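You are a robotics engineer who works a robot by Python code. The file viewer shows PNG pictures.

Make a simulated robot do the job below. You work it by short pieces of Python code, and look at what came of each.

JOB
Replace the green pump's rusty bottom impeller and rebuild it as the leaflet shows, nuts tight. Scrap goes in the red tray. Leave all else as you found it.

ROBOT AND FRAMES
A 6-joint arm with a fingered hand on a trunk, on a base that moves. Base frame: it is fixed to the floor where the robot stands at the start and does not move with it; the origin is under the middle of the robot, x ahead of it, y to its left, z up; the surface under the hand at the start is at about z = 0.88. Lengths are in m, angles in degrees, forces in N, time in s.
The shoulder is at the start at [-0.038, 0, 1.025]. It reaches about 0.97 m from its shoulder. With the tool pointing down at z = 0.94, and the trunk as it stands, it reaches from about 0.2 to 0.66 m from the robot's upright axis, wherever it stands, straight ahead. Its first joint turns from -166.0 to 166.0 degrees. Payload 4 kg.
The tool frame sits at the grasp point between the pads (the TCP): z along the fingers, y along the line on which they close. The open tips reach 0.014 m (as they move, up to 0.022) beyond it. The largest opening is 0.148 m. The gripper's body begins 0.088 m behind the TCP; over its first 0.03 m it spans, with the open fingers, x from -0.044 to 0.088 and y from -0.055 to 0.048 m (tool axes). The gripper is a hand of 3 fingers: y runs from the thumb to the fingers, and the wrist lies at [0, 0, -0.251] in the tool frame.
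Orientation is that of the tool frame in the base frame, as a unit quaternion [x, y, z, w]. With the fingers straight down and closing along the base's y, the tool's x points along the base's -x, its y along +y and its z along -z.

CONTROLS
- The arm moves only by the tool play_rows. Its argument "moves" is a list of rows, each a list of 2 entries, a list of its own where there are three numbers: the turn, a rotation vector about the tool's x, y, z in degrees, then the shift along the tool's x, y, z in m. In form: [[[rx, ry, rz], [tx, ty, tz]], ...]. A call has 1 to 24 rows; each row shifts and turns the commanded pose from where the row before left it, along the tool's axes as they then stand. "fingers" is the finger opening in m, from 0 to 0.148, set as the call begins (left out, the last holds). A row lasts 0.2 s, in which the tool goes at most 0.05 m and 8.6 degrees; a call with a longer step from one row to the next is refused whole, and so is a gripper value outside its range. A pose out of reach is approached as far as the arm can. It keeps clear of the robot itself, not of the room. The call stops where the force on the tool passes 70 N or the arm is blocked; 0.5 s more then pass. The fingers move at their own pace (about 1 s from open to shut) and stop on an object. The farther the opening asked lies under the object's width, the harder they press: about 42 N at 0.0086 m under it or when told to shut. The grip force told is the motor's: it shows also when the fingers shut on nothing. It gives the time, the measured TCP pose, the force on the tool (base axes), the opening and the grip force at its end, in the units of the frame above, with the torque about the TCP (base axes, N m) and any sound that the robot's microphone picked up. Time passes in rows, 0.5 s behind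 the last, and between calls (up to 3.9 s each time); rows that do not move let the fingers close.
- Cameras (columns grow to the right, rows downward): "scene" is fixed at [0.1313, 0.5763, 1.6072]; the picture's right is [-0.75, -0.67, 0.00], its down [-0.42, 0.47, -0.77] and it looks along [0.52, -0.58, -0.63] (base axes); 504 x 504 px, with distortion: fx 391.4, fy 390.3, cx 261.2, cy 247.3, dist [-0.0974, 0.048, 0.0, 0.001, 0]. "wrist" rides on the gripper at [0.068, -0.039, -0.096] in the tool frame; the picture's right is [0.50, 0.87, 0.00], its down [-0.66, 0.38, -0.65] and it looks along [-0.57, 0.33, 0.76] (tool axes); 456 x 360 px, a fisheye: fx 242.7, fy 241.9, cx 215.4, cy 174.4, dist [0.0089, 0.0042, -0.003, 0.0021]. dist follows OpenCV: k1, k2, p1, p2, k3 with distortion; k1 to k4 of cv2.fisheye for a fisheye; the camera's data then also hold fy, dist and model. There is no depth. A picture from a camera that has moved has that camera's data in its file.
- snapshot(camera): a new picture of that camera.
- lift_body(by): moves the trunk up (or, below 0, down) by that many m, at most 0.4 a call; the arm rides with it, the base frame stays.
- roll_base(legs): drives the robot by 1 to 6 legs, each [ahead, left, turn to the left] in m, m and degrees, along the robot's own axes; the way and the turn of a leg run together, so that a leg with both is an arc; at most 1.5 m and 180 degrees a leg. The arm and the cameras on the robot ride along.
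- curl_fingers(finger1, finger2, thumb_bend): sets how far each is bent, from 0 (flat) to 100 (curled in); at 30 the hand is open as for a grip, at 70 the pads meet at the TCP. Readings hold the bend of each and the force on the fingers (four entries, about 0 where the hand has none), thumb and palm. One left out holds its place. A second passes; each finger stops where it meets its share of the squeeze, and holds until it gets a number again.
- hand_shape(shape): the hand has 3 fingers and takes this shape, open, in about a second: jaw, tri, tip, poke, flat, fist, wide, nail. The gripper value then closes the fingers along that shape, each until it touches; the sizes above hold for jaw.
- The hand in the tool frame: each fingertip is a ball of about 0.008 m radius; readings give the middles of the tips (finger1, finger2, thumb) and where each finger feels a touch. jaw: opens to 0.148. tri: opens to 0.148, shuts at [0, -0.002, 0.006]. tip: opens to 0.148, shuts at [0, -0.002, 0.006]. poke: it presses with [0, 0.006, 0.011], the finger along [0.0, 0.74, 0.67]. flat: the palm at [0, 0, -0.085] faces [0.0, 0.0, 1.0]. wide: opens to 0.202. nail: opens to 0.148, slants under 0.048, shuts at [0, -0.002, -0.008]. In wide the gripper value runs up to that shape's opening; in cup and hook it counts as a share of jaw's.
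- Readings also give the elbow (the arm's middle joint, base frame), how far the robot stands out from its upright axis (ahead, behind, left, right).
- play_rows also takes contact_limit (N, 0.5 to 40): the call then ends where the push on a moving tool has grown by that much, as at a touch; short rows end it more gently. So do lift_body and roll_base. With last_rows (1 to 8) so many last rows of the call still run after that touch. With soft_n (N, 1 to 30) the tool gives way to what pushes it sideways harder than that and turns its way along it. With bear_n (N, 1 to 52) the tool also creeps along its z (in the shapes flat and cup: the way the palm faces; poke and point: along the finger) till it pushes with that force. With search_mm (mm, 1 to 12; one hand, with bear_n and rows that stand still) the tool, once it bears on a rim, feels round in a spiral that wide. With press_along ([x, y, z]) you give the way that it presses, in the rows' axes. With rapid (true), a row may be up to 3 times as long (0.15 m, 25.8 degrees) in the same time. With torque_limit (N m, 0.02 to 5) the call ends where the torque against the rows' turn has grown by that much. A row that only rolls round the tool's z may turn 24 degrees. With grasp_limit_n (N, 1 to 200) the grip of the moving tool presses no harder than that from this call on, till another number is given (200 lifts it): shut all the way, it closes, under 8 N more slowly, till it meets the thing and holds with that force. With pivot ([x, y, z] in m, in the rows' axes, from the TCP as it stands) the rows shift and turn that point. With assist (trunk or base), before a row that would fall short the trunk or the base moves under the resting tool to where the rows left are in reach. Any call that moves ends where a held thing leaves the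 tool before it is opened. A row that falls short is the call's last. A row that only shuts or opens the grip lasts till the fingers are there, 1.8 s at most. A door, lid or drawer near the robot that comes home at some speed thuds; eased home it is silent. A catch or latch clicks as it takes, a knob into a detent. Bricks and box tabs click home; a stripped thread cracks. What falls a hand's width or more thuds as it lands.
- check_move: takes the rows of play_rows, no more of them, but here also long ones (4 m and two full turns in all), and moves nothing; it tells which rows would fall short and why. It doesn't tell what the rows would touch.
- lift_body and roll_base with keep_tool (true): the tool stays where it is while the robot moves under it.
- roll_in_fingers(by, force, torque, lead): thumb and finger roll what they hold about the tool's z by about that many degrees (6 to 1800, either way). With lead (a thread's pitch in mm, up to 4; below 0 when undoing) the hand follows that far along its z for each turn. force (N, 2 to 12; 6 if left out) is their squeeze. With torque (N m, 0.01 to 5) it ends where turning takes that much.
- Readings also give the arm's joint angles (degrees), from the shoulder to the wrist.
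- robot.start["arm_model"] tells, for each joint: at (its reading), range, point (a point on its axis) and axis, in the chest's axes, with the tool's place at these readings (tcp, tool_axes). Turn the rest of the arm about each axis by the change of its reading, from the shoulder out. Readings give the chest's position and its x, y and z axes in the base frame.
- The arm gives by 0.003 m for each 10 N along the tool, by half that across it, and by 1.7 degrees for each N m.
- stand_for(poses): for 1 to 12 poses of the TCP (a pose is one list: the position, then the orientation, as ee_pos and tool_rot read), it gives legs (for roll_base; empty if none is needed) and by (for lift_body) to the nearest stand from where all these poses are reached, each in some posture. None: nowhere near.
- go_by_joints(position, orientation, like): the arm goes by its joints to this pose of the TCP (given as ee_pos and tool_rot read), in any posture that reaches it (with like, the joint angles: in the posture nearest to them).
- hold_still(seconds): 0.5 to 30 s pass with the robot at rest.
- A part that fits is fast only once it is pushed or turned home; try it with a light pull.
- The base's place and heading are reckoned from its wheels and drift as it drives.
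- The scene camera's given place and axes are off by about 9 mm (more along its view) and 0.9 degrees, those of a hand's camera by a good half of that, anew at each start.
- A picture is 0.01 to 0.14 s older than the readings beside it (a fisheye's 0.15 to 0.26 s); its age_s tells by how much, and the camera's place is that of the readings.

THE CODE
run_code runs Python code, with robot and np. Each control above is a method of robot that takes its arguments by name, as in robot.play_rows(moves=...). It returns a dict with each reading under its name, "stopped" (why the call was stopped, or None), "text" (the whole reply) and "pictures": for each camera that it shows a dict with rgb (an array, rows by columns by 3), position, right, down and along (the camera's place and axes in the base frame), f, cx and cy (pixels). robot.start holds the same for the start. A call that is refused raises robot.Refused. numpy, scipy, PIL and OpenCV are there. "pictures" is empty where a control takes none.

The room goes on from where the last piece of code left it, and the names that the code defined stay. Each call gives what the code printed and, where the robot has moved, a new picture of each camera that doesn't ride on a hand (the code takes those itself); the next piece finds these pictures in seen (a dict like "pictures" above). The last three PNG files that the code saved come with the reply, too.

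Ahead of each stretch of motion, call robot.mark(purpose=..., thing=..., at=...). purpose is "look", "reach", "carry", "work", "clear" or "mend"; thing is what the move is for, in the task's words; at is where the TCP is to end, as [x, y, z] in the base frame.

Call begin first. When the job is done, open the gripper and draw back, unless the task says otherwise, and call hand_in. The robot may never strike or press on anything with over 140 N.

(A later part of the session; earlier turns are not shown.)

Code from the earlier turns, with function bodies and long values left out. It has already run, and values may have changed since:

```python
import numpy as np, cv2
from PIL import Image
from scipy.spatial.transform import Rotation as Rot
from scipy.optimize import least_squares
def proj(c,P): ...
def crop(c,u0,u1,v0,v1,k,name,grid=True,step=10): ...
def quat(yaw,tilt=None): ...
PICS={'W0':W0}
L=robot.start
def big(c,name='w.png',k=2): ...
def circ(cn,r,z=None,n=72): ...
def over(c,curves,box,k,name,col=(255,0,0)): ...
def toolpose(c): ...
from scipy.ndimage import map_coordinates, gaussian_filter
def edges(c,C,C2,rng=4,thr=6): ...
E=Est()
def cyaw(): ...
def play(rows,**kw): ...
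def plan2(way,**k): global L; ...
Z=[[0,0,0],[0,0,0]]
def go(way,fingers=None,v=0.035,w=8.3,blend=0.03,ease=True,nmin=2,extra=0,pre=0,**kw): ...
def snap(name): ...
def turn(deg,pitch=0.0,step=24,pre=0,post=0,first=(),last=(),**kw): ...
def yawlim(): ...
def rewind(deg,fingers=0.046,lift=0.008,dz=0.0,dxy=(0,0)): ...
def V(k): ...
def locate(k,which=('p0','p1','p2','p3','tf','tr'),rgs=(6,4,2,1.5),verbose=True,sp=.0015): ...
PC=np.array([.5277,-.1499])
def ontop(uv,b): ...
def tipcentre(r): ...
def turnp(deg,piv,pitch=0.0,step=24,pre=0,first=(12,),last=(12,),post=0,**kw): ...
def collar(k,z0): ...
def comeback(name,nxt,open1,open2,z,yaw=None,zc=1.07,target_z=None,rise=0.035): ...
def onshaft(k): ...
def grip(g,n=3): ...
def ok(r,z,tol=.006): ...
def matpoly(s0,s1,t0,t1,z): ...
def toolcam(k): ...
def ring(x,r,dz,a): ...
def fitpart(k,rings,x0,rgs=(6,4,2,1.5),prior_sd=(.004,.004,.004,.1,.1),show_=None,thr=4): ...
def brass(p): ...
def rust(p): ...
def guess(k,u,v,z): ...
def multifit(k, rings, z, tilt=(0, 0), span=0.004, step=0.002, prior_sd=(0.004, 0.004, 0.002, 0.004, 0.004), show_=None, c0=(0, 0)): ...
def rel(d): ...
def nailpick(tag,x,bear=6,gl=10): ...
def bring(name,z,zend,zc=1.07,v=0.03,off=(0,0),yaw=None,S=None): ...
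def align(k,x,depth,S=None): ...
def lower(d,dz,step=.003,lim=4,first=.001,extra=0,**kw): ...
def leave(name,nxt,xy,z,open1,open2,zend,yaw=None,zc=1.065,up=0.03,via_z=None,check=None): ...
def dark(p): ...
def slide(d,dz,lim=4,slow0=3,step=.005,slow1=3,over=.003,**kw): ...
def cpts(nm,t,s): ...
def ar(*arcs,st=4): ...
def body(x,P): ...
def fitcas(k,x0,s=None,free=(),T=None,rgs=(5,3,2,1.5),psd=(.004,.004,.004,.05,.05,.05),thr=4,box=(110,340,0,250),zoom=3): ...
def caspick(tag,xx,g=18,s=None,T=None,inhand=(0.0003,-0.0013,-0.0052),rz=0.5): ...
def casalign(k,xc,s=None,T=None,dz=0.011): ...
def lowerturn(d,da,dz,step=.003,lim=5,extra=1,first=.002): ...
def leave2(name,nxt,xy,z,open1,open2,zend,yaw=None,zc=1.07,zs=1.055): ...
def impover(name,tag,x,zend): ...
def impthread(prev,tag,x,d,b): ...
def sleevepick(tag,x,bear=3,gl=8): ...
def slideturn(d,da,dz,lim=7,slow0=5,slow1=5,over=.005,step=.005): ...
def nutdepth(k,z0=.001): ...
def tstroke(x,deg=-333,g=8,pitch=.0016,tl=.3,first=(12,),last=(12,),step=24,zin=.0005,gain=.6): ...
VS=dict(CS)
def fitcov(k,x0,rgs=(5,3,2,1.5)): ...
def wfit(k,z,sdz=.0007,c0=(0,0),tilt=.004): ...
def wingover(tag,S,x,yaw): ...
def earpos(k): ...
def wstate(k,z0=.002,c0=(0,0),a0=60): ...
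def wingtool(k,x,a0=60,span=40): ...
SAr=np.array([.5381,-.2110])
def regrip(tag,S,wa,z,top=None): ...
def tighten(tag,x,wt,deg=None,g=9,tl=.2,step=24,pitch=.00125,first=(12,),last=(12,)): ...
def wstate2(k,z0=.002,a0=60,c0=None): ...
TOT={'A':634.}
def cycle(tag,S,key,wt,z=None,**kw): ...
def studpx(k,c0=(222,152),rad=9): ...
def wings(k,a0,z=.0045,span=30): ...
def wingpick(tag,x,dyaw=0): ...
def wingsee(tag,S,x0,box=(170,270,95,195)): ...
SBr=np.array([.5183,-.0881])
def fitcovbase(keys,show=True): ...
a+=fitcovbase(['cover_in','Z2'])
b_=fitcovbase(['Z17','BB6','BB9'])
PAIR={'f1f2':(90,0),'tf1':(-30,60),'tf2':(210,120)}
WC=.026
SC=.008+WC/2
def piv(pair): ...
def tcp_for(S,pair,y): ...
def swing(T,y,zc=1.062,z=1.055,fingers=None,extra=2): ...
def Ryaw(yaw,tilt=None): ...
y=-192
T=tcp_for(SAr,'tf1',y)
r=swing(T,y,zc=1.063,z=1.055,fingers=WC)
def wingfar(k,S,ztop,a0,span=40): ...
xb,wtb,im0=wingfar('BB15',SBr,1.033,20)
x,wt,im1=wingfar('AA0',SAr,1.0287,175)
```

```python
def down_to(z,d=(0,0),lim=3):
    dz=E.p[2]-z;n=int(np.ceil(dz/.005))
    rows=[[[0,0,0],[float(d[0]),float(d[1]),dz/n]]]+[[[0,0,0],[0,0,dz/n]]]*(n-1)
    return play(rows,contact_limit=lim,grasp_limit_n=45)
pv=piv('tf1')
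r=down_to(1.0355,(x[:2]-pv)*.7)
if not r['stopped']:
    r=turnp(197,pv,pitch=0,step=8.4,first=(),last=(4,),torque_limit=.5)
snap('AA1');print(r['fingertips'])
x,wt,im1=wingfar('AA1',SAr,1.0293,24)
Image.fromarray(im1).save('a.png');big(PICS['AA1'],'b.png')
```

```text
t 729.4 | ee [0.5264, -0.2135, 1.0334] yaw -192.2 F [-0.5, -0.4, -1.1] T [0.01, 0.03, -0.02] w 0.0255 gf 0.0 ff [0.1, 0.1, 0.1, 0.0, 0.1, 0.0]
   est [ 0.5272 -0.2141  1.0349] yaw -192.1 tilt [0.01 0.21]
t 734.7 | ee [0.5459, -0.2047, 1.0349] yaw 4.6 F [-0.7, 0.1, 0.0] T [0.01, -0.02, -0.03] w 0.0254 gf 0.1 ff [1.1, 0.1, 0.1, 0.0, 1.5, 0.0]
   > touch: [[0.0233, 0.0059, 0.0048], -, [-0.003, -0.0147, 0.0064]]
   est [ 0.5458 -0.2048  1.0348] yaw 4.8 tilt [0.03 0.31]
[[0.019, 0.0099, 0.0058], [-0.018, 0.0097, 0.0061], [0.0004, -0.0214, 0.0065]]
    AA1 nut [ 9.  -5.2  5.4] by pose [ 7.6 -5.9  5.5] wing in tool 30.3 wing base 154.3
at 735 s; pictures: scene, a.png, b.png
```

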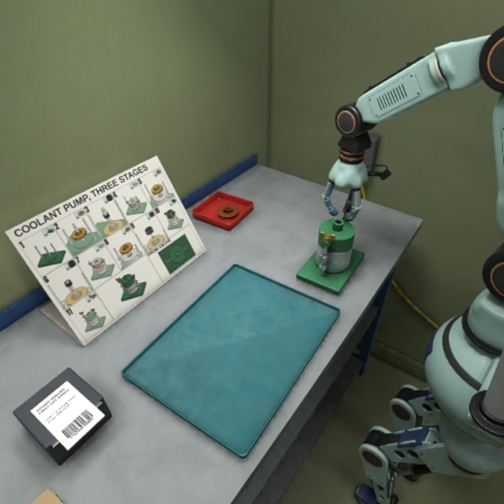

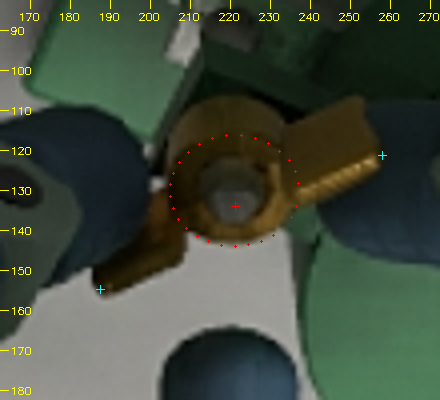

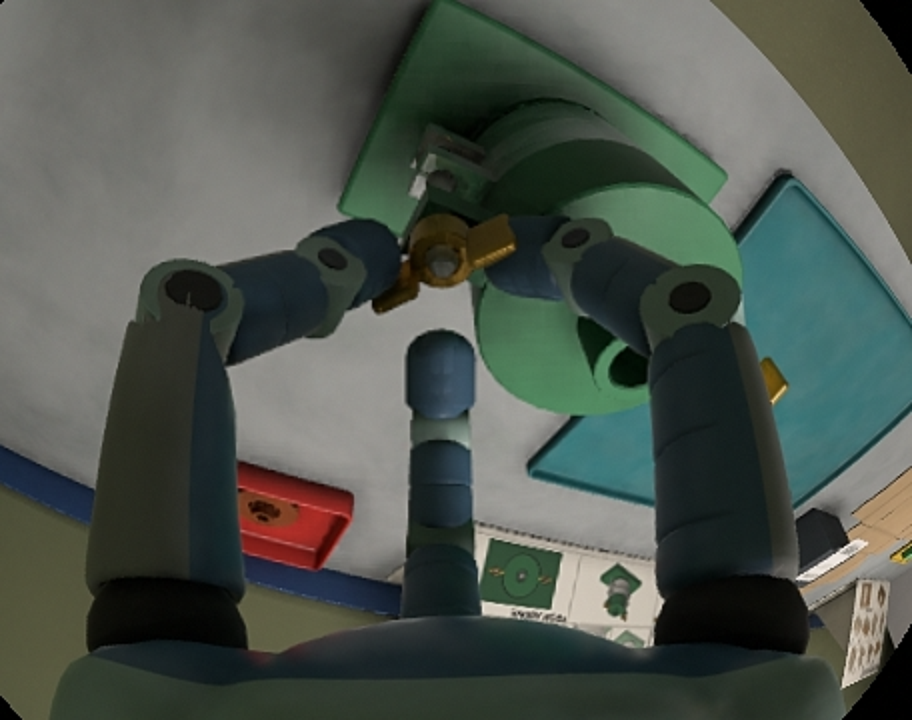

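```python
robot.mark(purpose='reach',thing='second wing nut',at=[*SBr,1.0345])
r=go([([*E.p[:2],1.064],cyaw()-4),([*SBr,1.066],70),([*SBr,1.056],77.7)],fingers=0.046,v=.025,blend=[.012,.01],extra=2)
snap('BB16');x,wt,im=wingfar('BB16',SBr,1.033,60)
a=fitcovbase(['BB9']);b_=fitcovbase(['BB16']);fitcovbase(['BB15']);fitcovbase(['BB16','AA1']);fitcovbase(['BB15','AA0'])
Image.fromarray(np.hstack(a+b_)).save('a.png')
```

```text
t 737.5 | ee [0.5171, -0.0885, 1.0573] yaw 77.8 F [0.2, -0.5, -0.3] T [-0.01, -0.04, 0.03] w 0.0459 gf 0.1 ff [0.0, 0.0, 0.2, 0.1, 0.0, 0.1]
   > mean force: [0.22, 0.52, -0.08]
   est [ 0.5178 -0.0883  1.0566] yaw 77.7 tilt [ 0.02 -0.02]
    BB16 nut [-0.4 -0.2 22.8] by pose [-2.1 -0.3 22.8] wing in tool 60.1 wing base 17.8
['BB9'] [ 0.5285 -0.1501  1.0202] [0.21 0.28 0.18] ear B z 1.0205 ear A z 1.02
['BB16'] [ 0.5269 -0.1495  1.0189] [ 0.59 -0.1  -0.04] ear B z 1.0196 ear A z 1.0183
['BB15'] [ 0.5282 -0.1502  1.0212] [1.72 0.62 2.11] ear B z 1.0231 ear A z 1.0193
['BB16', 'AA1'] [ 0.5269 -0.1493  1.0185] [0.57 0.52 0.01] ear B z 1.0192 ear A z 1.0178
['BB15', 'AA0'] [ 0.5276 -0.1505  1.0203] [ 1.46 -1.82  0.86] ear B z 1.0215 ear A z 1.019
at 738 s; pictures: scene, a.png
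```

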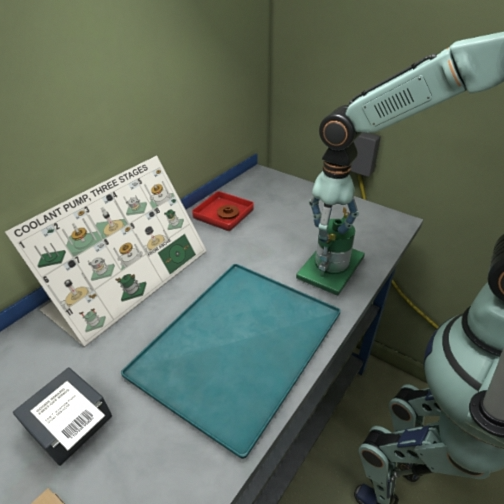

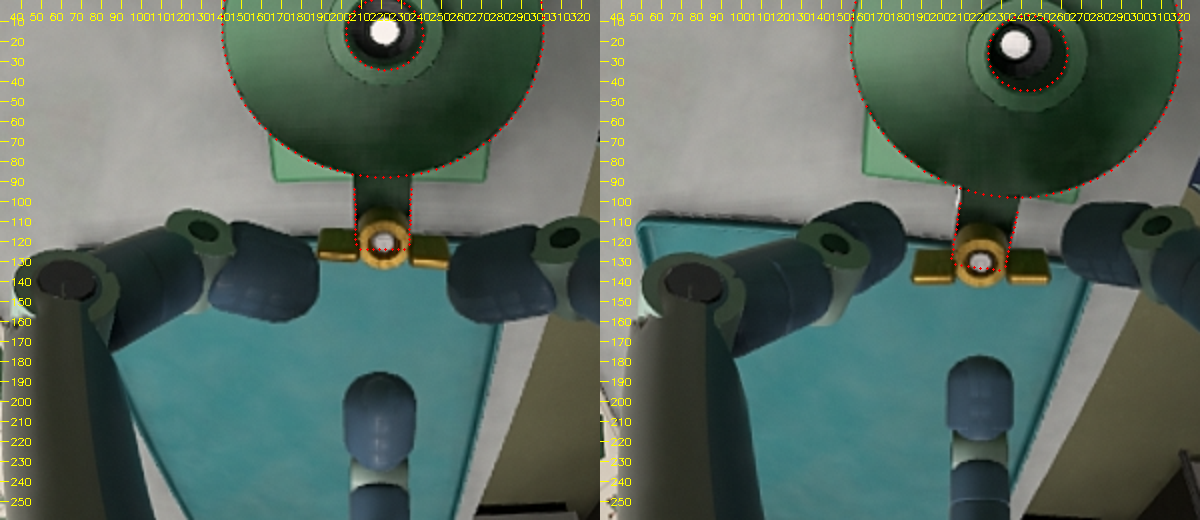

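```python
ZN=1.0348;TOT['B']=346.;TOT['A']=1480.
def tighten(tag,x,wt,deg=None,g=8,tl=.2,step=24,pitch=.00125,first=(12,),last=(12,)):
    lo,hi=yawlim();deg=lo+4-cyaw() if deg is None else deg
    pitch=min(pitch,max(0,(E.p[2]-ZN)/abs(deg)*360))
    r=turn(deg,pitch=pitch,pre=3,first=first,last=last,step=step,fingers=0.011,grasp_limit_n=g,torque_limit=tl)
    snap(tag);x,wt,im=wstate2(tag,z0=x[2],a0=wt-3);print('   ',r['fingertips']);return r,x,wt,im
r=go([(np.r_[rel([x[0]*.5,x[1]*.5,0])[:2],1.0355],None)],v=.012,extra=0)
robot.mark(purpose='work',thing='second wing nut',at=[*SBr,1.0348])
w0=cyaw()-wt
r,x,wt,im=tighten('BB17',x,wt);ims=[im];TOT['B']+=w0-(cyaw()-wt);print(TOT)
Image.fromarray(np.hstack(ims)).save('a.png')
if not r['stopped'] and abs(L['wrist_torque'][2])<.1:
    r,x,wt,im2=cycle('BB18',SBr,'B',wt,z=1.0348);ims+=im2
Image.fromarray(np.hstack(ims)).save('a.png')
```

```text
t 738.5 | ee [0.5183, -0.0889, 1.0358] yaw 77.7 F [-0.4, 0.0, 0.0] T [-0.01, 0.02, -0.02] w 0.0459 gf 0.1 ff [0.0, 0.1, 0.1, 0.0, 0.1, 0.0]
   est [ 0.518  -0.0886  1.0356] yaw 77.7 tilt [ 0.02 -0.02]
t 743.1 | ee [0.5186, -0.0877, 1.0345] yaw -247.2 F [1.4, -1.5, 1.0] T [0.0, -0.01, 0.02] w 0.0172 gf 6.7 ff [5.9, 5.2, 0.1, 0.1, 3.7, 0.0]
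   > touch: [[0.0083, 0.0089, 0.0047], [-0.0082, 0.0055, 0.0049], [-0.0019, -0.0089, 0.0047]]
   est [ 0.5181 -0.0883  1.0347] yaw -247.0 tilt [ 0.04 -0.03]
    BB17 nut [-0.5  1.2  1.3] stud proud mm -0.79 wing in tool 58.0 wing base 54.9
    [[0.013, 0.0076, 0.0048], [-0.0131, 0.007, 0.0051], [-0.0002, -0.0126, 0.0051]]
{'A': 1480.0, 'B': np.float64(668.6777596490118)}
t 747.5 | ee [0.5182, -0.0877, 1.0338] yaw 55.2 F [0.2, -0.3, 0.6] T [-0.01, 0.01, 0.0] w 0.0459 gf 0.0 ff [0.0, 0.1, 0.1, 0.0, 0.0, 0.1]
   est [ 0.5183 -0.088   1.0346] yaw 55.0 tilt [ 0.03 -0.  ]
    BB18r nut [ 2.5 -1.3  2.3] stud proud mm 1.13 wing in tool -1.5 wing base 56.8
   expected wing in tool 0.1
t 752.2 | ee [0.5179, -0.0885, 1.0335] yaw -247.2 F [-2.1, -1.6, 0.2] T [0.02, 0.03, 0.06] w 0.017 gf 7.8 ff [5.0, 7.0, 0.0, 0.0, 7.6, 0.0]
   > touch: [[0.0088, 0.0033, 0.005], [-0.0112, 0.0041, 0.0046], [0.0004, -0.0095, 0.0049]]
   est [ 0.5183 -0.0882  1.0343] yaw -246.9 tilt [0.02 0.04]
    BB18s nut [0.6 0.1 2. ] stud proud mm 0.17 wing in tool -2.1 wing base 115.1
    [[0.0124, 0.0063, 0.0044], [-0.0109, 0.0079, 0.0058], [0.0002, -0.0146, 0.0045]]
   total 970.0375613650526
at 752 s; pictures: scene, a.png
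```

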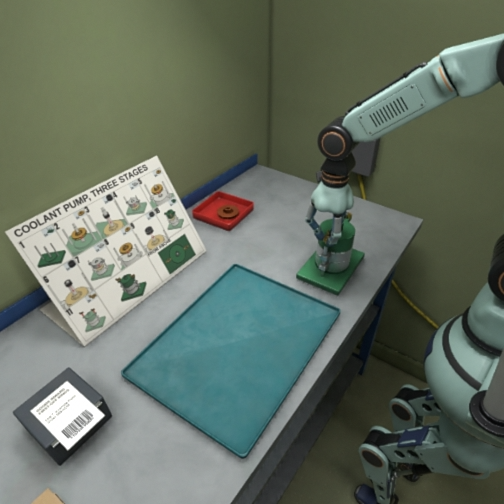

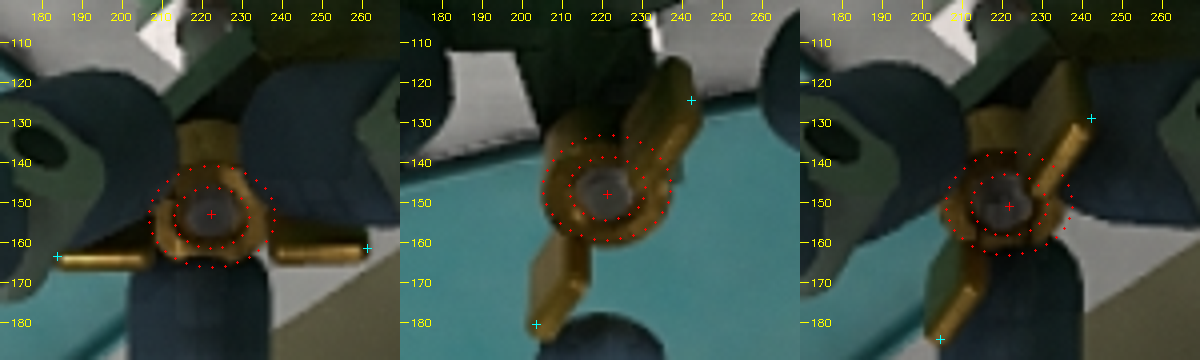

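```python
r,x,wt,ims=cycle('BB19',SBr,'B',wt,z=1.0348)
Image.fromarray(np.hstack(ims)).save('a.png')
if r is not None and not r['stopped'] and abs(L['wrist_torque'][2])<.1:
    need=1460-TOT['B']
    r,x,wt,im2=cycle('BB20',SBr,'B',wt,z=1.0345,top=-247+need+60,deg=-need,step=18);ims+=im2
Image.fromarray(np.hstack(ims)).save('a.png')
```

```text
t 756.8 | ee [0.5186, -0.087, 1.0344] yaw 55.2 F [0.4, 0.7, 0.5] T [-0.02, -0.05, -0.03] w 0.0476 gf 0.0 ff [0.1, 0.1, 0.0, 0.0, 0.0, 0.0]
   est [ 0.5184 -0.0879  1.0347] yaw 55.2 tilt [-0.02  0.09]
    BB19r nut [-8.  -0.5 -1.6] stud proud mm -3.43 wing in tool nan wing base nan
Traceback (most recent call last):
  File "code183", line 1, in <module>
    r,x,wt,ims=cycle('BB19',SBr,'B',wt,z=1.0348)
               ~~~~~^^^^^^^^^^^^^^^^^^^^^^^^^^^^
  File "code155", line 4, in cycle
    x,wt,im=regrip(tag+'r',S,wa,max(ZN,E.p[2]) if z is None else z,top=kw.pop('top',None));ims.append(im)
            ~~~~~~^^^^^^^^^^^^^^^^^^^^^^^^^^^^^^^^^^^^^^^^^^^^^^^^^^^^^^^^^^^^^^^^^^^^^^^^
  File "code153", line 22, in regrip
    a0=(cyaw()-wa)%180;x,wt,im=wstate2(tag,z0=.003,a0=a0);print('   expected wing in tool',round(a0,1))
                               ~~~~~~~^^^^^^^^^^^^^^^^^^^
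  File "code154", line 20, in wstate2
    q=(proj(c,np.array([[*(x[:2]+d*r_),x[2]-.007]]))[0]-[170,100]+.5)*4;cv2.drawMarker(im,(int(q[0]),int(q[1])),(0,255,255),0,9,1)
                                                                                           ~~~^^^^^^
ValueError: cannot convert float NaN to integer
at 757 s; pictures: scene
```

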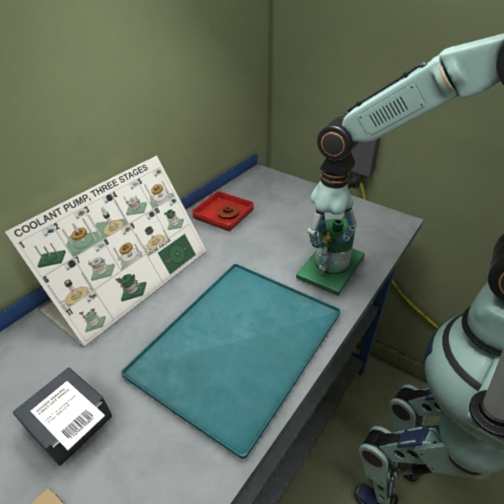

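```python
def studpx(k,c0=(222,151),rad=6):
    im=PICS[k]['rgb'].astype(float);best=None;a=np.linspace(0,6.28,24,endpoint=False)
    br=gaussian_filter(np.clip((im[...,0]-im[...,2])/(im[...,0]+20),0,1),.6)
    for du in np.arange(-rad,rad+.1,.5):
        for dv in np.arange(-rad,rad+.1,.5):
            u,v=c0[0]+du,c0[1]+dv
            f=lambda r:map_coordinates(br,[v+.8*r*np.sin(a),u+r*np.cos(a)],order=1)
            s=np.minimum(f(10.5),.45).mean()-f(4.).mean()-f(2.).mean()*.5
            if best is None or s>best[0]: best=(s,u,v)
    _,u0,v0=best;v,u=np.mgrid[:im.shape[0],:im.shape[1]]
    w=im[...,2]*(np.hypot(u-u0,(v-v0)/.85)<7);w=(w>.62*np.percentile(w[w>0],85))
    return (u*w).sum()/w.sum(),(v*w).sum()/w.sum()
x,wt,im=wstate2('BB19r',a0=120)
Image.fromarray(im).save('a.png')
```

```text
BB19r nut [ 2.  -1.2  3. ] stud proud mm 1.23 wing in tool 120.0 wing base 115.3
at 757 s; pictures: a.png
```

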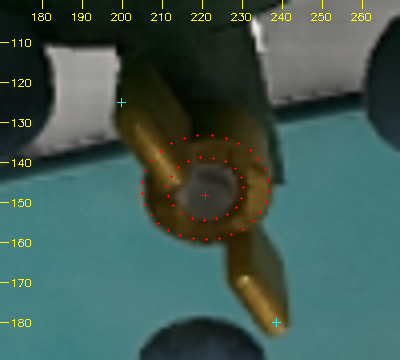

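```python
w0=cyaw()-wt
r,x,wt,im=tighten('BB19s',x,wt);ims=[im];TOT['B']+=w0-(cyaw()-wt);print(TOT)
Image.fromarray(np.hstack(ims)).save('a.png')
if not r['stopped'] and abs(L['wrist_torque'][2])<.1:
    need=1450-TOT['B']
    r,x,wt,im2=cycle('BB20',SBr,'B',wt,z=1.0345,top=-247+need+60,deg=-need,step=18);ims+=im2
Image.fromarray(np.hstack(ims)).save('a.png')
```

```text
t 761.5 | ee [0.5174, -0.0872, 1.0333] yaw -246.9 F [-3.5, 3.5, -0.5] T [0.04, 0.05, 0.03] w 0.0176 gf 8.0 ff [7.5, 4.2, 0.0, 0.0, 7.7, 0.1]
   > touch: [[0.0094, 0.0037, 0.0046], [-0.0064, 0.0044, 0.0039], [0.0037, -0.0107, 0.005]]
   est [ 0.5183 -0.0879  1.0345] yaw -246.5 tilt [-0.06  0.15]
    BB19s nut [ 3.2 -0.7  0.7] stud proud mm 0.21 wing in tool 116.1 wing base 176.9
    [[0.0138, 0.0067, 0.0052], [-0.0105, 0.0053, 0.004], [0.0, -0.0138, 0.0048]]
{'A': 1480.0, 'B': np.float64(1267.9987878099464)}
t 765.3 | ee [0.5179, -0.0868, 1.0341] yaw -62.4 F [0.3, -0.2, -0.2] T [-0.01, 0.0, 0.0] w 0.0463 gf 0.1 ff [0.0, 0.1, 0.0, 0.0, 0.1, 0.1]
   est [ 0.5183 -0.0879  1.0344] yaw -62.6 tilt [-0.12  0.21]
    BB20r nut [ 1.5 -2.5  3.3] stud proud mm 0.15 wing in tool 117.6 wing base 0.1
   expected wing in tool 120.1
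t 769.0 | ee [0.5186, -0.0873, 1.035] yaw -245.1 F [-1.4, 2.1, -0.5] T [0.01, 0.02, 0.04] w 0.0238 gf 7.4 ff [3.8, 3.7, 0.1, 0.1, 3.8, 0.1]
   > touch: [[0.0087, 0.0038, 0.0055], [-0.0068, 0.005, 0.0045], [0.0053, -0.0131, 0.0041]]
   est [ 0.5184 -0.0878  1.0346] yaw -244.7 tilt [-0.15  0.15]
    BB20s nut [ 2.  -0.   2.4] stud proud mm 0.71 wing in tool 118.7 wing base 176.2
    [[0.0131, 0.008, 0.0027], [-0.0121, 0.0057, 0.0031], [-0.0005, -0.0152, 0.0034]]
   total 1451.3668890049707
at 769 s; pictures: scene, a.png
```

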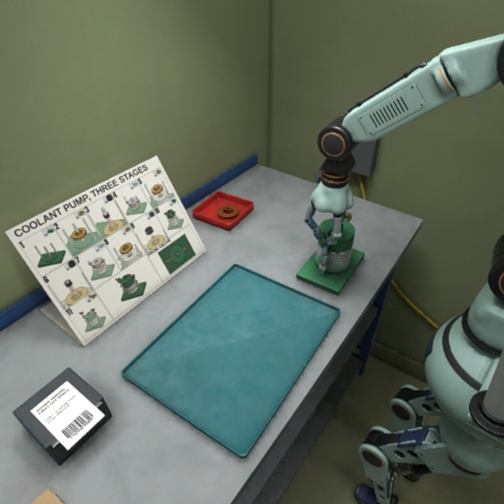

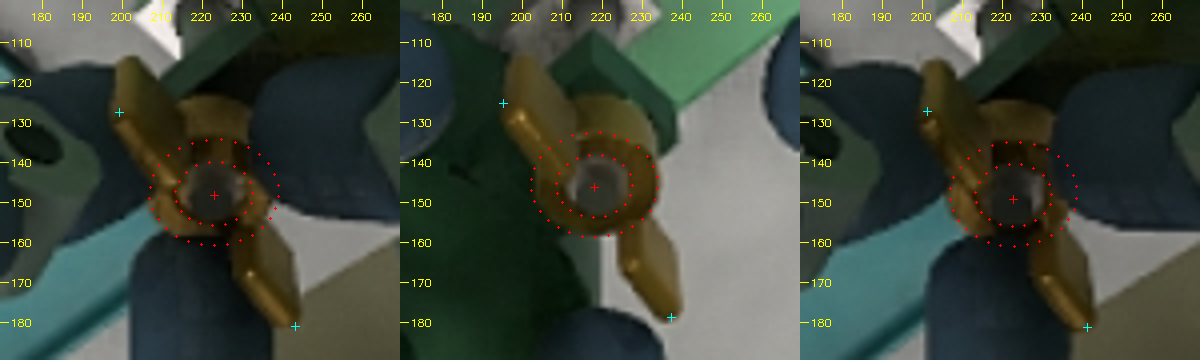

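```python
wa=cyaw()-wt;pair='tf2';pv=piv(pair);y=(wa+PAIR[pair][1]+62+180)%180;y=y-180 if y>88 else y;print(wa,y)
rewind(y-cyaw(),dz=1.0352-E.p[2],dxy=tcp_for(SBr,pair,y)-E.p[:2]);snap('BB21')
x,wt,im0=wingfar('BB21',SBr,1.0295,2);print(pv);w0=cyaw()-wt
Image.fromarray(im0).save('a.png')
if np.linalg.norm(x[:2]-pv)<.004 and abs((wt-2+90)%180-90)<12:
    d=(x[:2]-pv)*.6
    play([[[0,0,0],[float(d[0]),float(d[1]),0]],Z],fingers=WC,grasp_limit_n=45)
    r=turnp(-190,pv,pitch=0,step=8,first=(),last=(),torque_limit=.25)
    snap('BB22');print(r['fingertips']);x,wt,im1=wingfar('BB22',SBr,1.029,148);TOT['B']+=(w0-(cyaw()-wt))%180;print(TOT,cyaw())
    Image.fromarray(np.hstack([im0,im1])).save('a.png')
```

```text
-363.52210752244 -1.5221075224400238
t 773.1 | ee [0.5082, -0.0808, 1.0355] yaw -1.3 F [-1.0, -0.4, -0.1] T [0.01, -0.05, -0.03] w 0.0447 gf 0.0 ff [0.1, 0.0, 0.0, 0.0, 0.0, 0.0]
   est [ 0.5092 -0.0823  1.0352] yaw -1.5 tilt [-0.12  0.04]
    BB21 nut [-7.4 -7.1  6.5] by pose [-10.3  -4.9   6.5] wing in tool 1.9 wing base 176.8
[-0.0091 -0.0053]
t 773.9 | ee [0.5069, -0.0839, 1.0355] yaw -1.4 F [0.3, 0.3, 0.6] T [0.01, -0.01, 0.01] w 0.0268 gf 0.1 ff [0.0, 0.7, 0.0, 0.0, 0.0, 0.0]
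   > touch: [-, [-0.0126, 0.0035, 0.0067], -]
   est [ 0.5079 -0.0835  1.0353] yaw -1.4 tilt [-0.08 -0.  ]
t 780.3 | ee [0.5261, -0.094, 1.0355] yaw -185.0 F [2.0, 0.3, 0.3] T [-0.04, 0.02, 0.21] w 0.0265 gf 0.1 ff [0.1, 6.6, 0.0, 0.0, 5.4, 0.0]
   > touch: [-, [-0.0235, 0.0081, 0.011], [0.0027, -0.017, 0.0062]]
   > stopped in row 24: the torque grew by the amount asked; the commanded pose is now the measured one
   est [ 0.5258 -0.0941  1.0354] yaw -185.1 tilt [-0.08 -0.  ]
[[0.0178, 0.01, 0.0065], [-0.0187, 0.0114, 0.0054], [0.0002, -0.0214, 0.0064]]
    BB22 nut [-7.9 -5.5  6. ] by pose [-8.7 -6.7  6. ] wing in tool 143.3 wing base 31.6
{'A': 1480.0, 'B': np.float64(1596.4360632986122)} -185.08344640193897
at 780 s; pictures: scene, a.png
```

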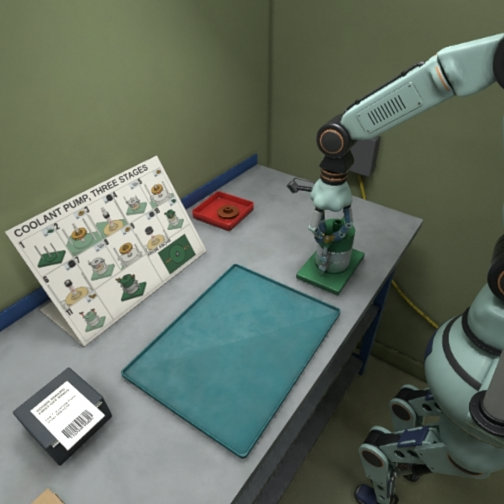

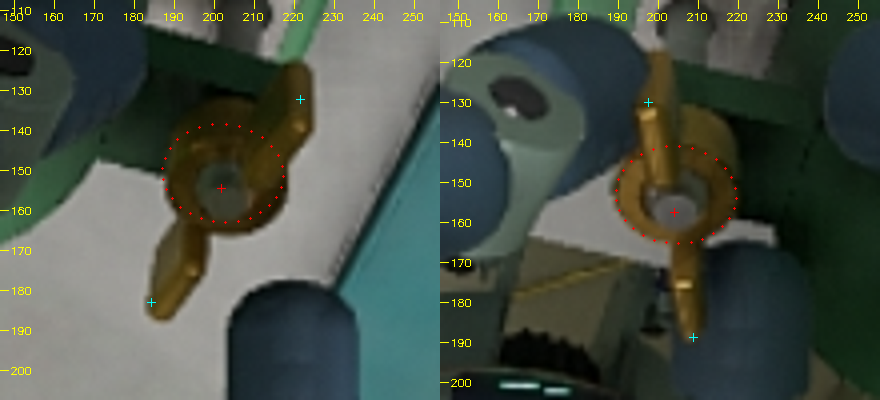

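```python
w0=cyaw()-wt
r=turnp(-24,pv,pitch=0,step=3,first=(),last=(),post=0,torque_limit=.18)
snap('BB23');print(r['fingertips']);x,wt,im1=wingfar('BB23',SBr,1.029,142,span=25);dd=(w0-(cyaw()-wt)+20)%180-20;TOT['B']+=dd;print(dd,TOT,cyaw())
Image.fromarray(im1).save('a.png');big(PICS['BB23'],'b.png')
```

```text
t 783.4 | ee [0.5217, -0.0984, 1.0351] yaw -208.6 F [2.8, 0.9, 0.7] T [-0.01, 0.02, 0.35] w 0.0257 gf 0.1 ff [0.2, 9.8, 0.1, 0.0, 11.9, 0.1]
   > touch: [-, [-0.0217, 0.0081, 0.0104], [0.0025, -0.018, 0.0066]]
   est [ 0.5222 -0.098   1.0353] yaw -209.1 tilt [-0.08 -0.  ]
[[0.0178, 0.01, 0.0065], [-0.017, 0.0106, 0.0062], [0.0, -0.0224, 0.0063]]
    BB23 nut [-7.6 -6.   5.8] by pose [-8.9 -7.   5.8] wing in tool 141.3 wing base 10.1
21.93685455443773 {'A': 1480.0, 'B': np.float64(1618.37291785305)} -209.08343017134996
at 783 s; pictures: scene, a.png, b.png
```

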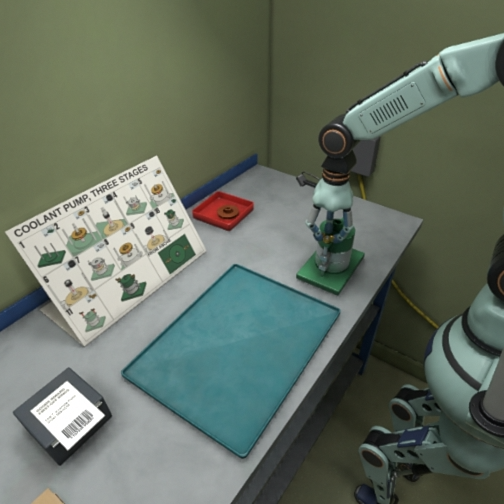

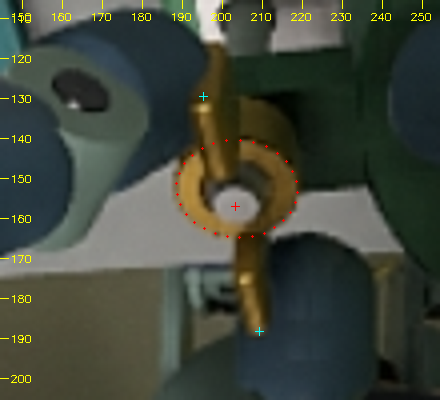

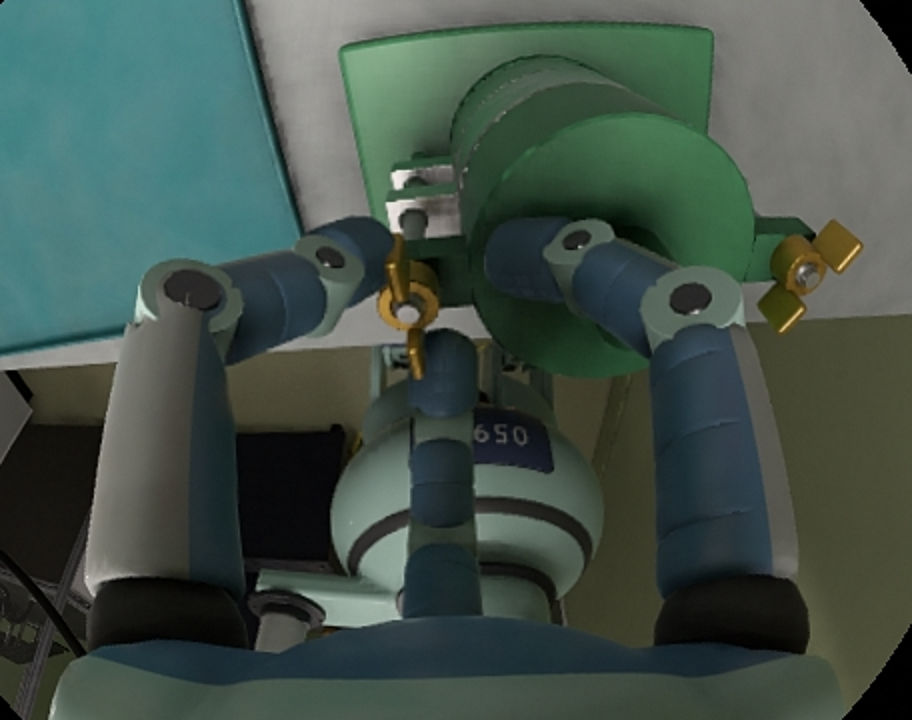

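```python
robot.mark(purpose='clear',thing='second wing nut',at=[*E.p[:2],1.063])
pv3=np.r_[pv,0];rows=[]
for a,dz in [(6,0),(7,-.002),(7,-.008),(7,-.010),(7,-.008)]:
    t=pv3-Rot.from_rotvec([0,0,-a],degrees=True).apply(pv3)+[0,0,dz];rows.append([[0,0,float(-a)],t.tolist()])
play(rows);snap('BB24')
pair='tf1';pv=piv(pair);y=154.3+115-360;T=tcp_for(SAr,pair,y)
robot.mark(purpose='reach',thing='first wing nut',at=[*T,1.0352])
r=go([([*T,1.064],y-6),([*T,1.055],y)],v=.025,blend=.008,extra=2);snap('AA2')
xb,wtb,im0=wingfar('BB24',SBr,1.029,175)
x,wt,im1=wingfar('AA2',SAr,1.0293,115);print(pv)
Image.fromarray(np.hstack([im0,im1])).save('a.png')
```

```text
t 784.9 | ee [0.5254, -0.0942, 1.0633] yaw -175.5 F [1.0, -0.3, -0.3] T [-0.04, -0.05, 0.03] w 0.0256 gf 0.3 ff [0.0, 0.0, 0.0, 0.0, 0.1, 0.0]
   est [ 0.526  -0.0937  1.0632] yaw -175.2 tilt [-0.17 -0.09]
t 787.8 | ee [0.5415, -0.2181, 1.0558] yaw -90.8 F [0.7, 0.9, 0.7] T [0.04, -0.02, -0.02] w 0.0252 gf 0.1 ff [0.1, 0.0, 0.0, 0.0, 0.0, 0.1]
   > mean force: [-0.05, 0.05, -0.17]
   est [ 0.5425 -0.2193  1.0553] yaw -90.7 tilt [0.02 0.07]
    BB24 nut [-7.2 -6.2 34.3] by pose [-7.6 -5.8 34.2] wing in tool 164.9 wing base 19.8
    AA2 nut [ 8.2 -4.2 25.9] by pose [ 7.4 -5.  26. ] wing in tool 115.4 wing base 153.9
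[ 0.0091 -0.0052]
at 788 s; pictures: scene, a.png
```

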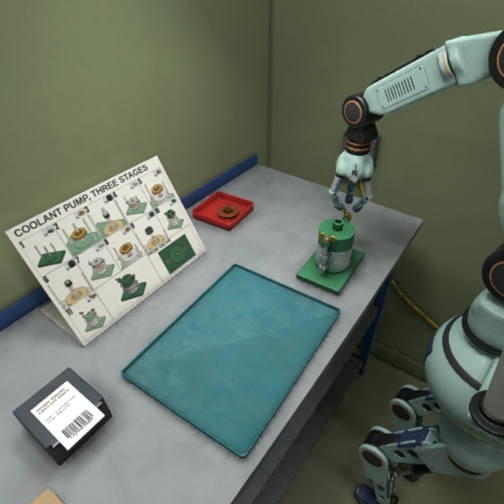

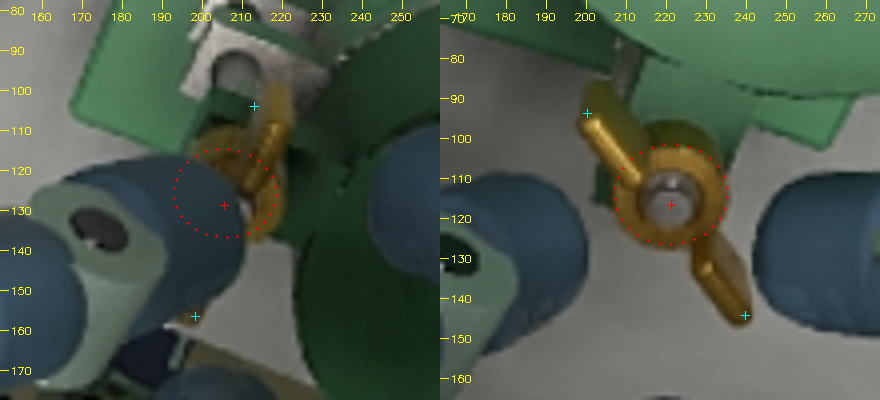

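```python
w0=cyaw()-wt
r=down_to(1.0352,(x[:2]-pv)*.7)
robot.mark(purpose='work',thing='first wing nut',at=[*tcp_for(SAr,pair,-240),1.0352])
if not r['stopped']:
    r=turnp(-172,pv,pitch=0,step=7.2,first=(),last=(),torque_limit=.3)
snap('AA3');print(r['fingertips'])
x,wt,im1=wingfar('AA3',SAr,1.029,84,span=25);dd=(w0-(cyaw()-wt)+20)%180-20;TOT['A']+=dd;print(dd,TOT,cyaw())
Image.fromarray(im1).save('a.png');big(PICS['AA3'],'b.png')
```

```text
t 789.3 | ee [0.5431, -0.2191, 1.0354] yaw -90.8 F [-0.1, 0.7, -0.5] T [0.02, -0.01, 0.03] w 0.0252 gf 0.0 ff [0.0, 0.0, 0.0, 0.0, 0.1, 0.0]
   est [ 0.5432 -0.2195  1.0353] yaw -90.8 tilt [0.08 0.09]
t 795.1 | ee [0.5301, -0.2137, 1.0329] yaw -200.5 F [2.8, -1.3, -1.0] T [0.02, -0.01, 0.13] w 0.0252 gf 0.1 ff [5.8, 0.1, 0.0, 0.0, 2.9, 0.1]
   > touch: [[0.0104, 0.0127, 0.0058], -, [0.0039, -0.0214, 0.0025]]
   > stopped in row 17: the torque grew by the amount asked; the commanded pose is now the measured one
   est [ 0.5285 -0.2134  1.0348] yaw -200.4 tilt [0.08 0.09]
[[0.0158, 0.0114, 0.0063], [-0.0184, 0.0111, 0.0062], [-0.0008, -0.02, 0.0061]]
    AA3 nut [ 7.4 -4.1  4.6] by pose [ 6.2 -5.   4.6] wing in tool 86.9 wing base 72.7
81.2536261847637 {'A': np.float64(1561.2536261847638), 'B': np.float64(1618.37291785305)} -200.40043909469168
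at 795 s; pictures: scene, a.png, b.png
```

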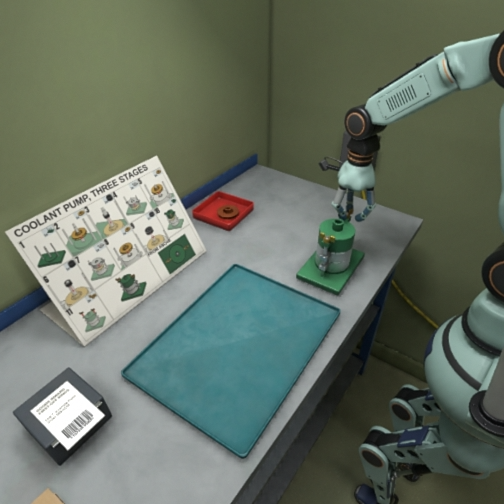

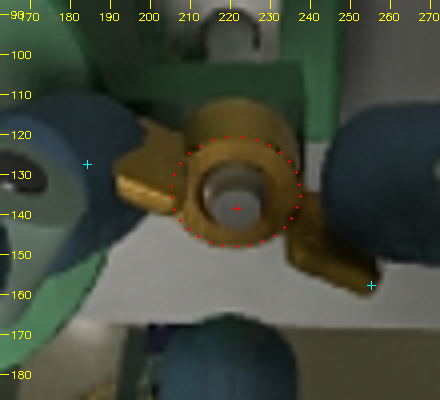

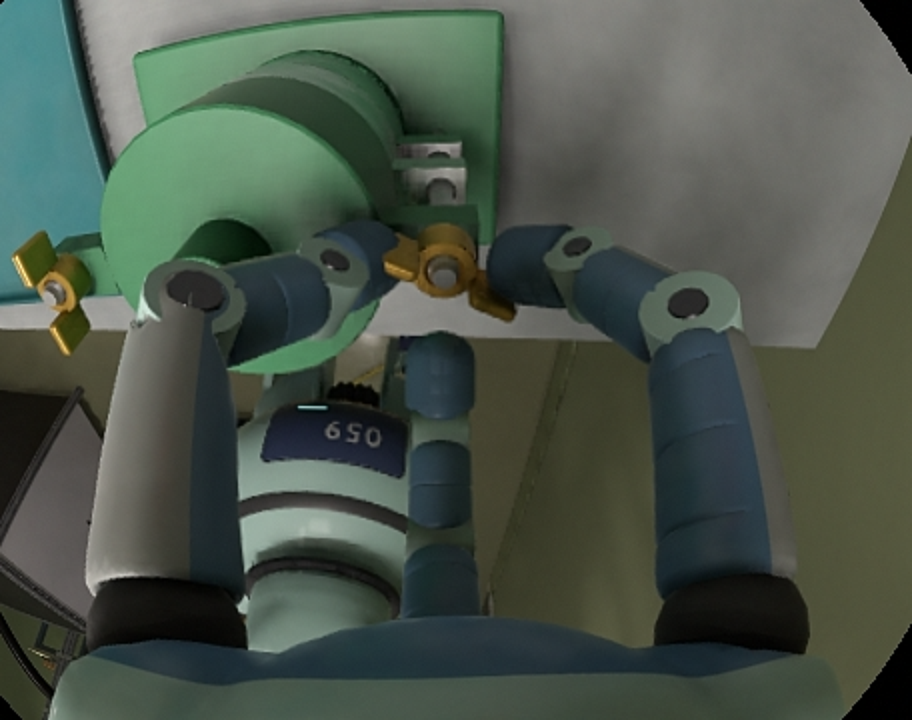

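```python
w0=cyaw()-wt;pv2=np.array([.0080,-.0046,0]);rows=[]
for i in range(8):
    t=pv2-Rot.from_rotvec([0,0,3],degrees=True).apply(pv2)+[0,0,-.0007 if i<2 else 0];rows.append([[0,0,3.],t.tolist()])
r=play(rows,torque_limit=.27)
snap('AA4');print(r['fingertips'])
x,wt,im1=wingfar('AA4',SAr,1.029,82,span=25);dd=(w0-(cyaw()-wt)+20)%180-20;TOT['A']+=dd;print(dd,TOT,cyaw())
Image.fromarray(im1).save('a.png');big(PICS['AA4'],'b.png')
```

```text
t 798.1 | ee [0.5297, -0.2098, 1.0333] yaw -218.6 F [-0.3, -0.4, -1.4] T [-0.02, -0.01, 0.34] w 0.0251 gf 0.1 ff [9.0, 0.0, 0.0, 0.0, 10.4, 0.0]
   > touch: [[0.0131, 0.0119, 0.0062], -, [0.0025, -0.0234, 0.0006]]
   > stopped in row 7: the torque grew by the amount asked; the commanded pose is now the measured one
   est [ 0.5293 -0.2098  1.0355] yaw -218.7 tilt [0.08 0.09]
[[0.0188, 0.011, 0.0065], [-0.0184, 0.0111, 0.0062], [-0.0008, -0.02, 0.0061]]
    AA4 nut [ 7.8 -4.1  5.8] by pose [ 7.2 -5.3  5.8] wing in tool 81.0 wing base 60.5
12.392427807202068 {'A': np.float64(1573.6460539919658), 'B': np.float64(1618.37291785305)} -218.70047832301884
at 798 s; pictures: scene, a.png, b.png
```

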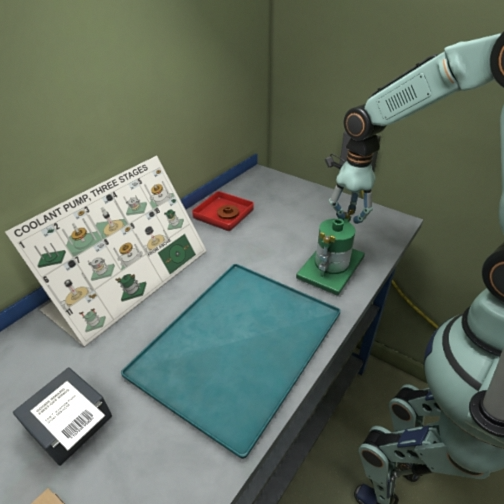

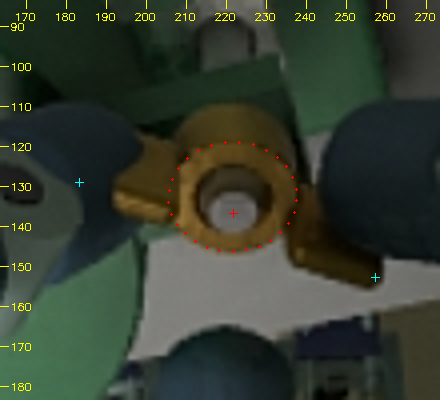

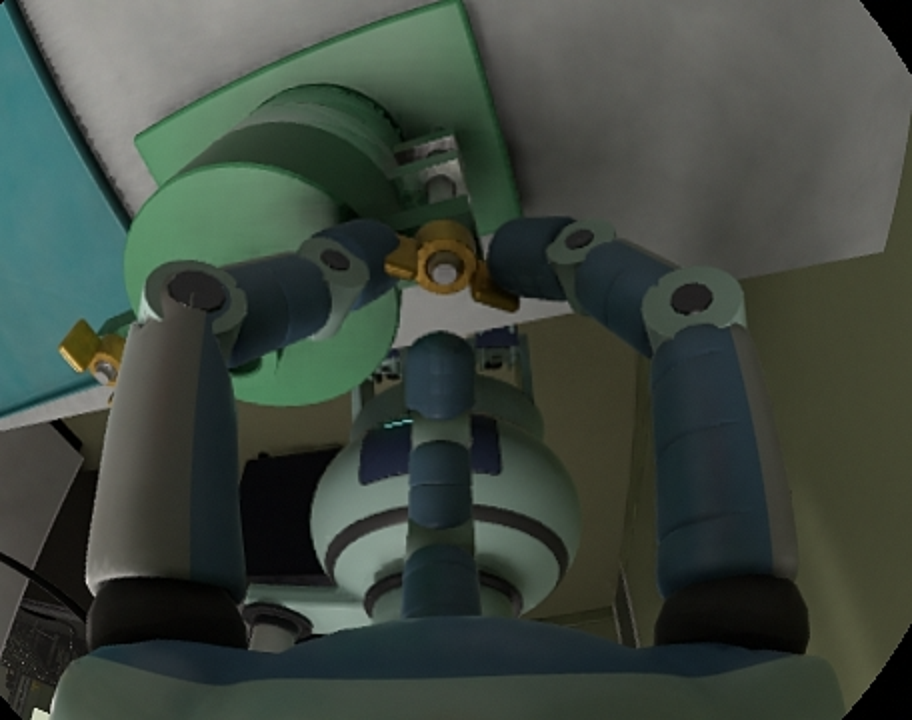

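```python
robot.mark(purpose='clear',thing='first wing nut',at=[.44,-.23,1.14])
rows=[]
for a,dz in [(6,0),(7,-.003),(7,-.008),(5,-.012),(0,-.014)]:
    t=pv2-Rot.from_rotvec([0,0,-a],degrees=True).apply(pv2)+[0,0,dz];rows.append([[0,0,float(-a)],t.tolist()])
play(rows+[Z]);snap('END0')
r=go([([.51,-.215,1.11],None),([.44,-.23,1.14],None)],fingers=0.10,v=.025,blend=.03,extra=2);snap('END1')
big(PICS['END0'],'a.png');big(PICS['END1'],'b.png')
```

```text
t 799.8 | ee [0.5279, -0.2143, 1.0713] yaw -193.9 F [0.5, 0.7, -0.1] T [-0.01, 0.02, 0.0] w 0.0258 gf 0.1 ff [0.1, 0.0, 0.1, 0.1, 0.1, 0.0]
   est [ 0.529  -0.2142  1.0721] yaw -193.8 tilt [-0.12  0.04]
t 801.5 | ee [0.4383, -0.2273, 1.1371] yaw -193.9 F [0.5, 0.0, 0.7] T [0.0, 0.0, 0.02] w 0.0993 gf 0.0 ff [0.0, 0.1, 0.0, 0.0, 0.0, 0.1]
   > mean force: [-0.33, 0.03, 0.13]
   est [ 0.4393 -0.2288  1.1388] yaw -193.8 tilt [-0.01 -0.09]
at 802 s; pictures: scene, a.png, b.png
```

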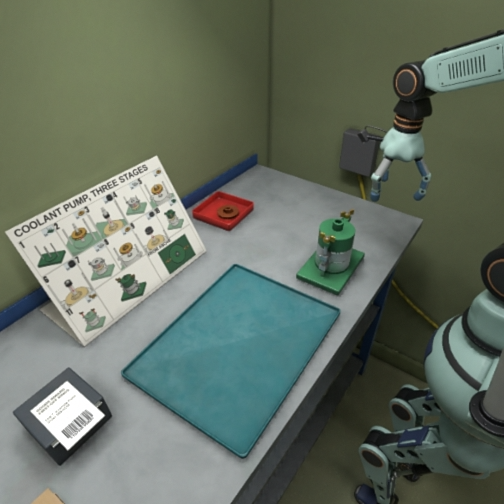

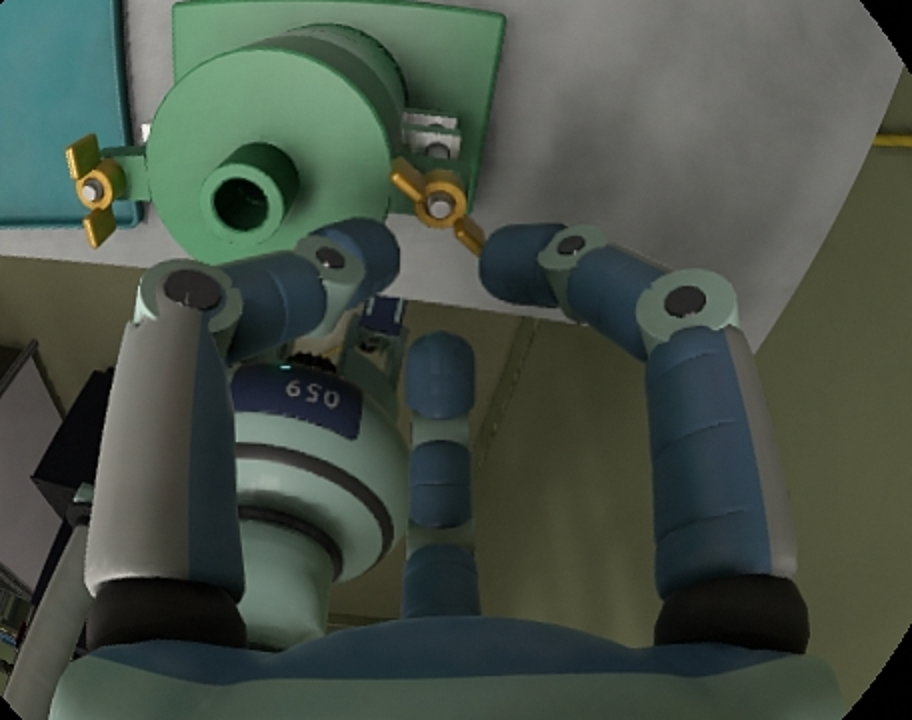

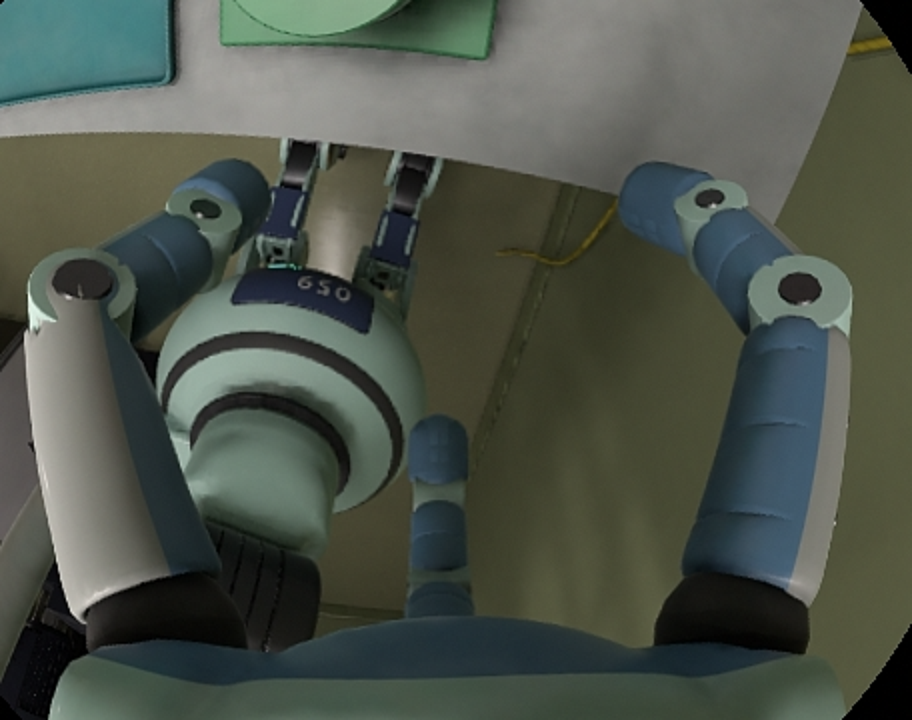

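```python
for ks in (['END0'],['END0','AA3'],['END0','AA3','BB23','AA2'],['END0','AA4','BB24']):
    ims=fitcovbase(ks)
xa,wa_,im0=wingfar('END0',SAr,1.029,105);xb,wb_,im1=wingfar('END0',SBr,1.029,155)
s0=robot.start['pictures']['scene'];s1=robot.snapshot(camera='scene');s1=s1['pictures']['scene'] if 'pictures' in s1 else s1
Image.fromarray(np.hstack([cv2.resize(s['rgb'],None,fx=1.7,fy=1.7,interpolation=cv2.INTER_CUBIC) for s in (s0,s1)])).save('a.png')
Image.fromarray(np.hstack([crop(s,285,385,195,305,7,None) for s in (s0,s1)])).save('b.png')
Image.fromarray(np.hstack([im0,im1]) if im0.shape==im1.shape else im0).save('c.png')
```

```text
['END0'] [ 0.5269 -0.1502  1.0172] [-0.01 -0.17 -0.03] ear B z 1.0171 ear A z 1.0172
['END0', 'AA3'] [ 0.5268 -0.1506  1.0174] [-1.17  0.22  0.55] ear B z 1.0162 ear A z 1.0186
['END0', 'AA3', 'BB23', 'AA2'] [ 0.5275 -0.1503  1.0185] [-0.19 -0.52  0.27] ear B z 1.0182 ear A z 1.0188
['END0', 'AA4', 'BB24'] [ 0.527  -0.1507  1.018 ] [ 0.15 -0.72 -0.28] ear B z 1.0181 ear A z 1.018
    END0 nut [ 8.5 -5.3 41.9] by pose [ 7.9 -6.1 41.8] wing in tool 104.9 wing base 61.4
    END0 nut [ -47.  -124.7   41.9] by pose [ -40.6 -120.8   41. ] wing in tool 181.3 wing base 164.9
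at 802 s; pictures: a.png, b.png, c.png
```

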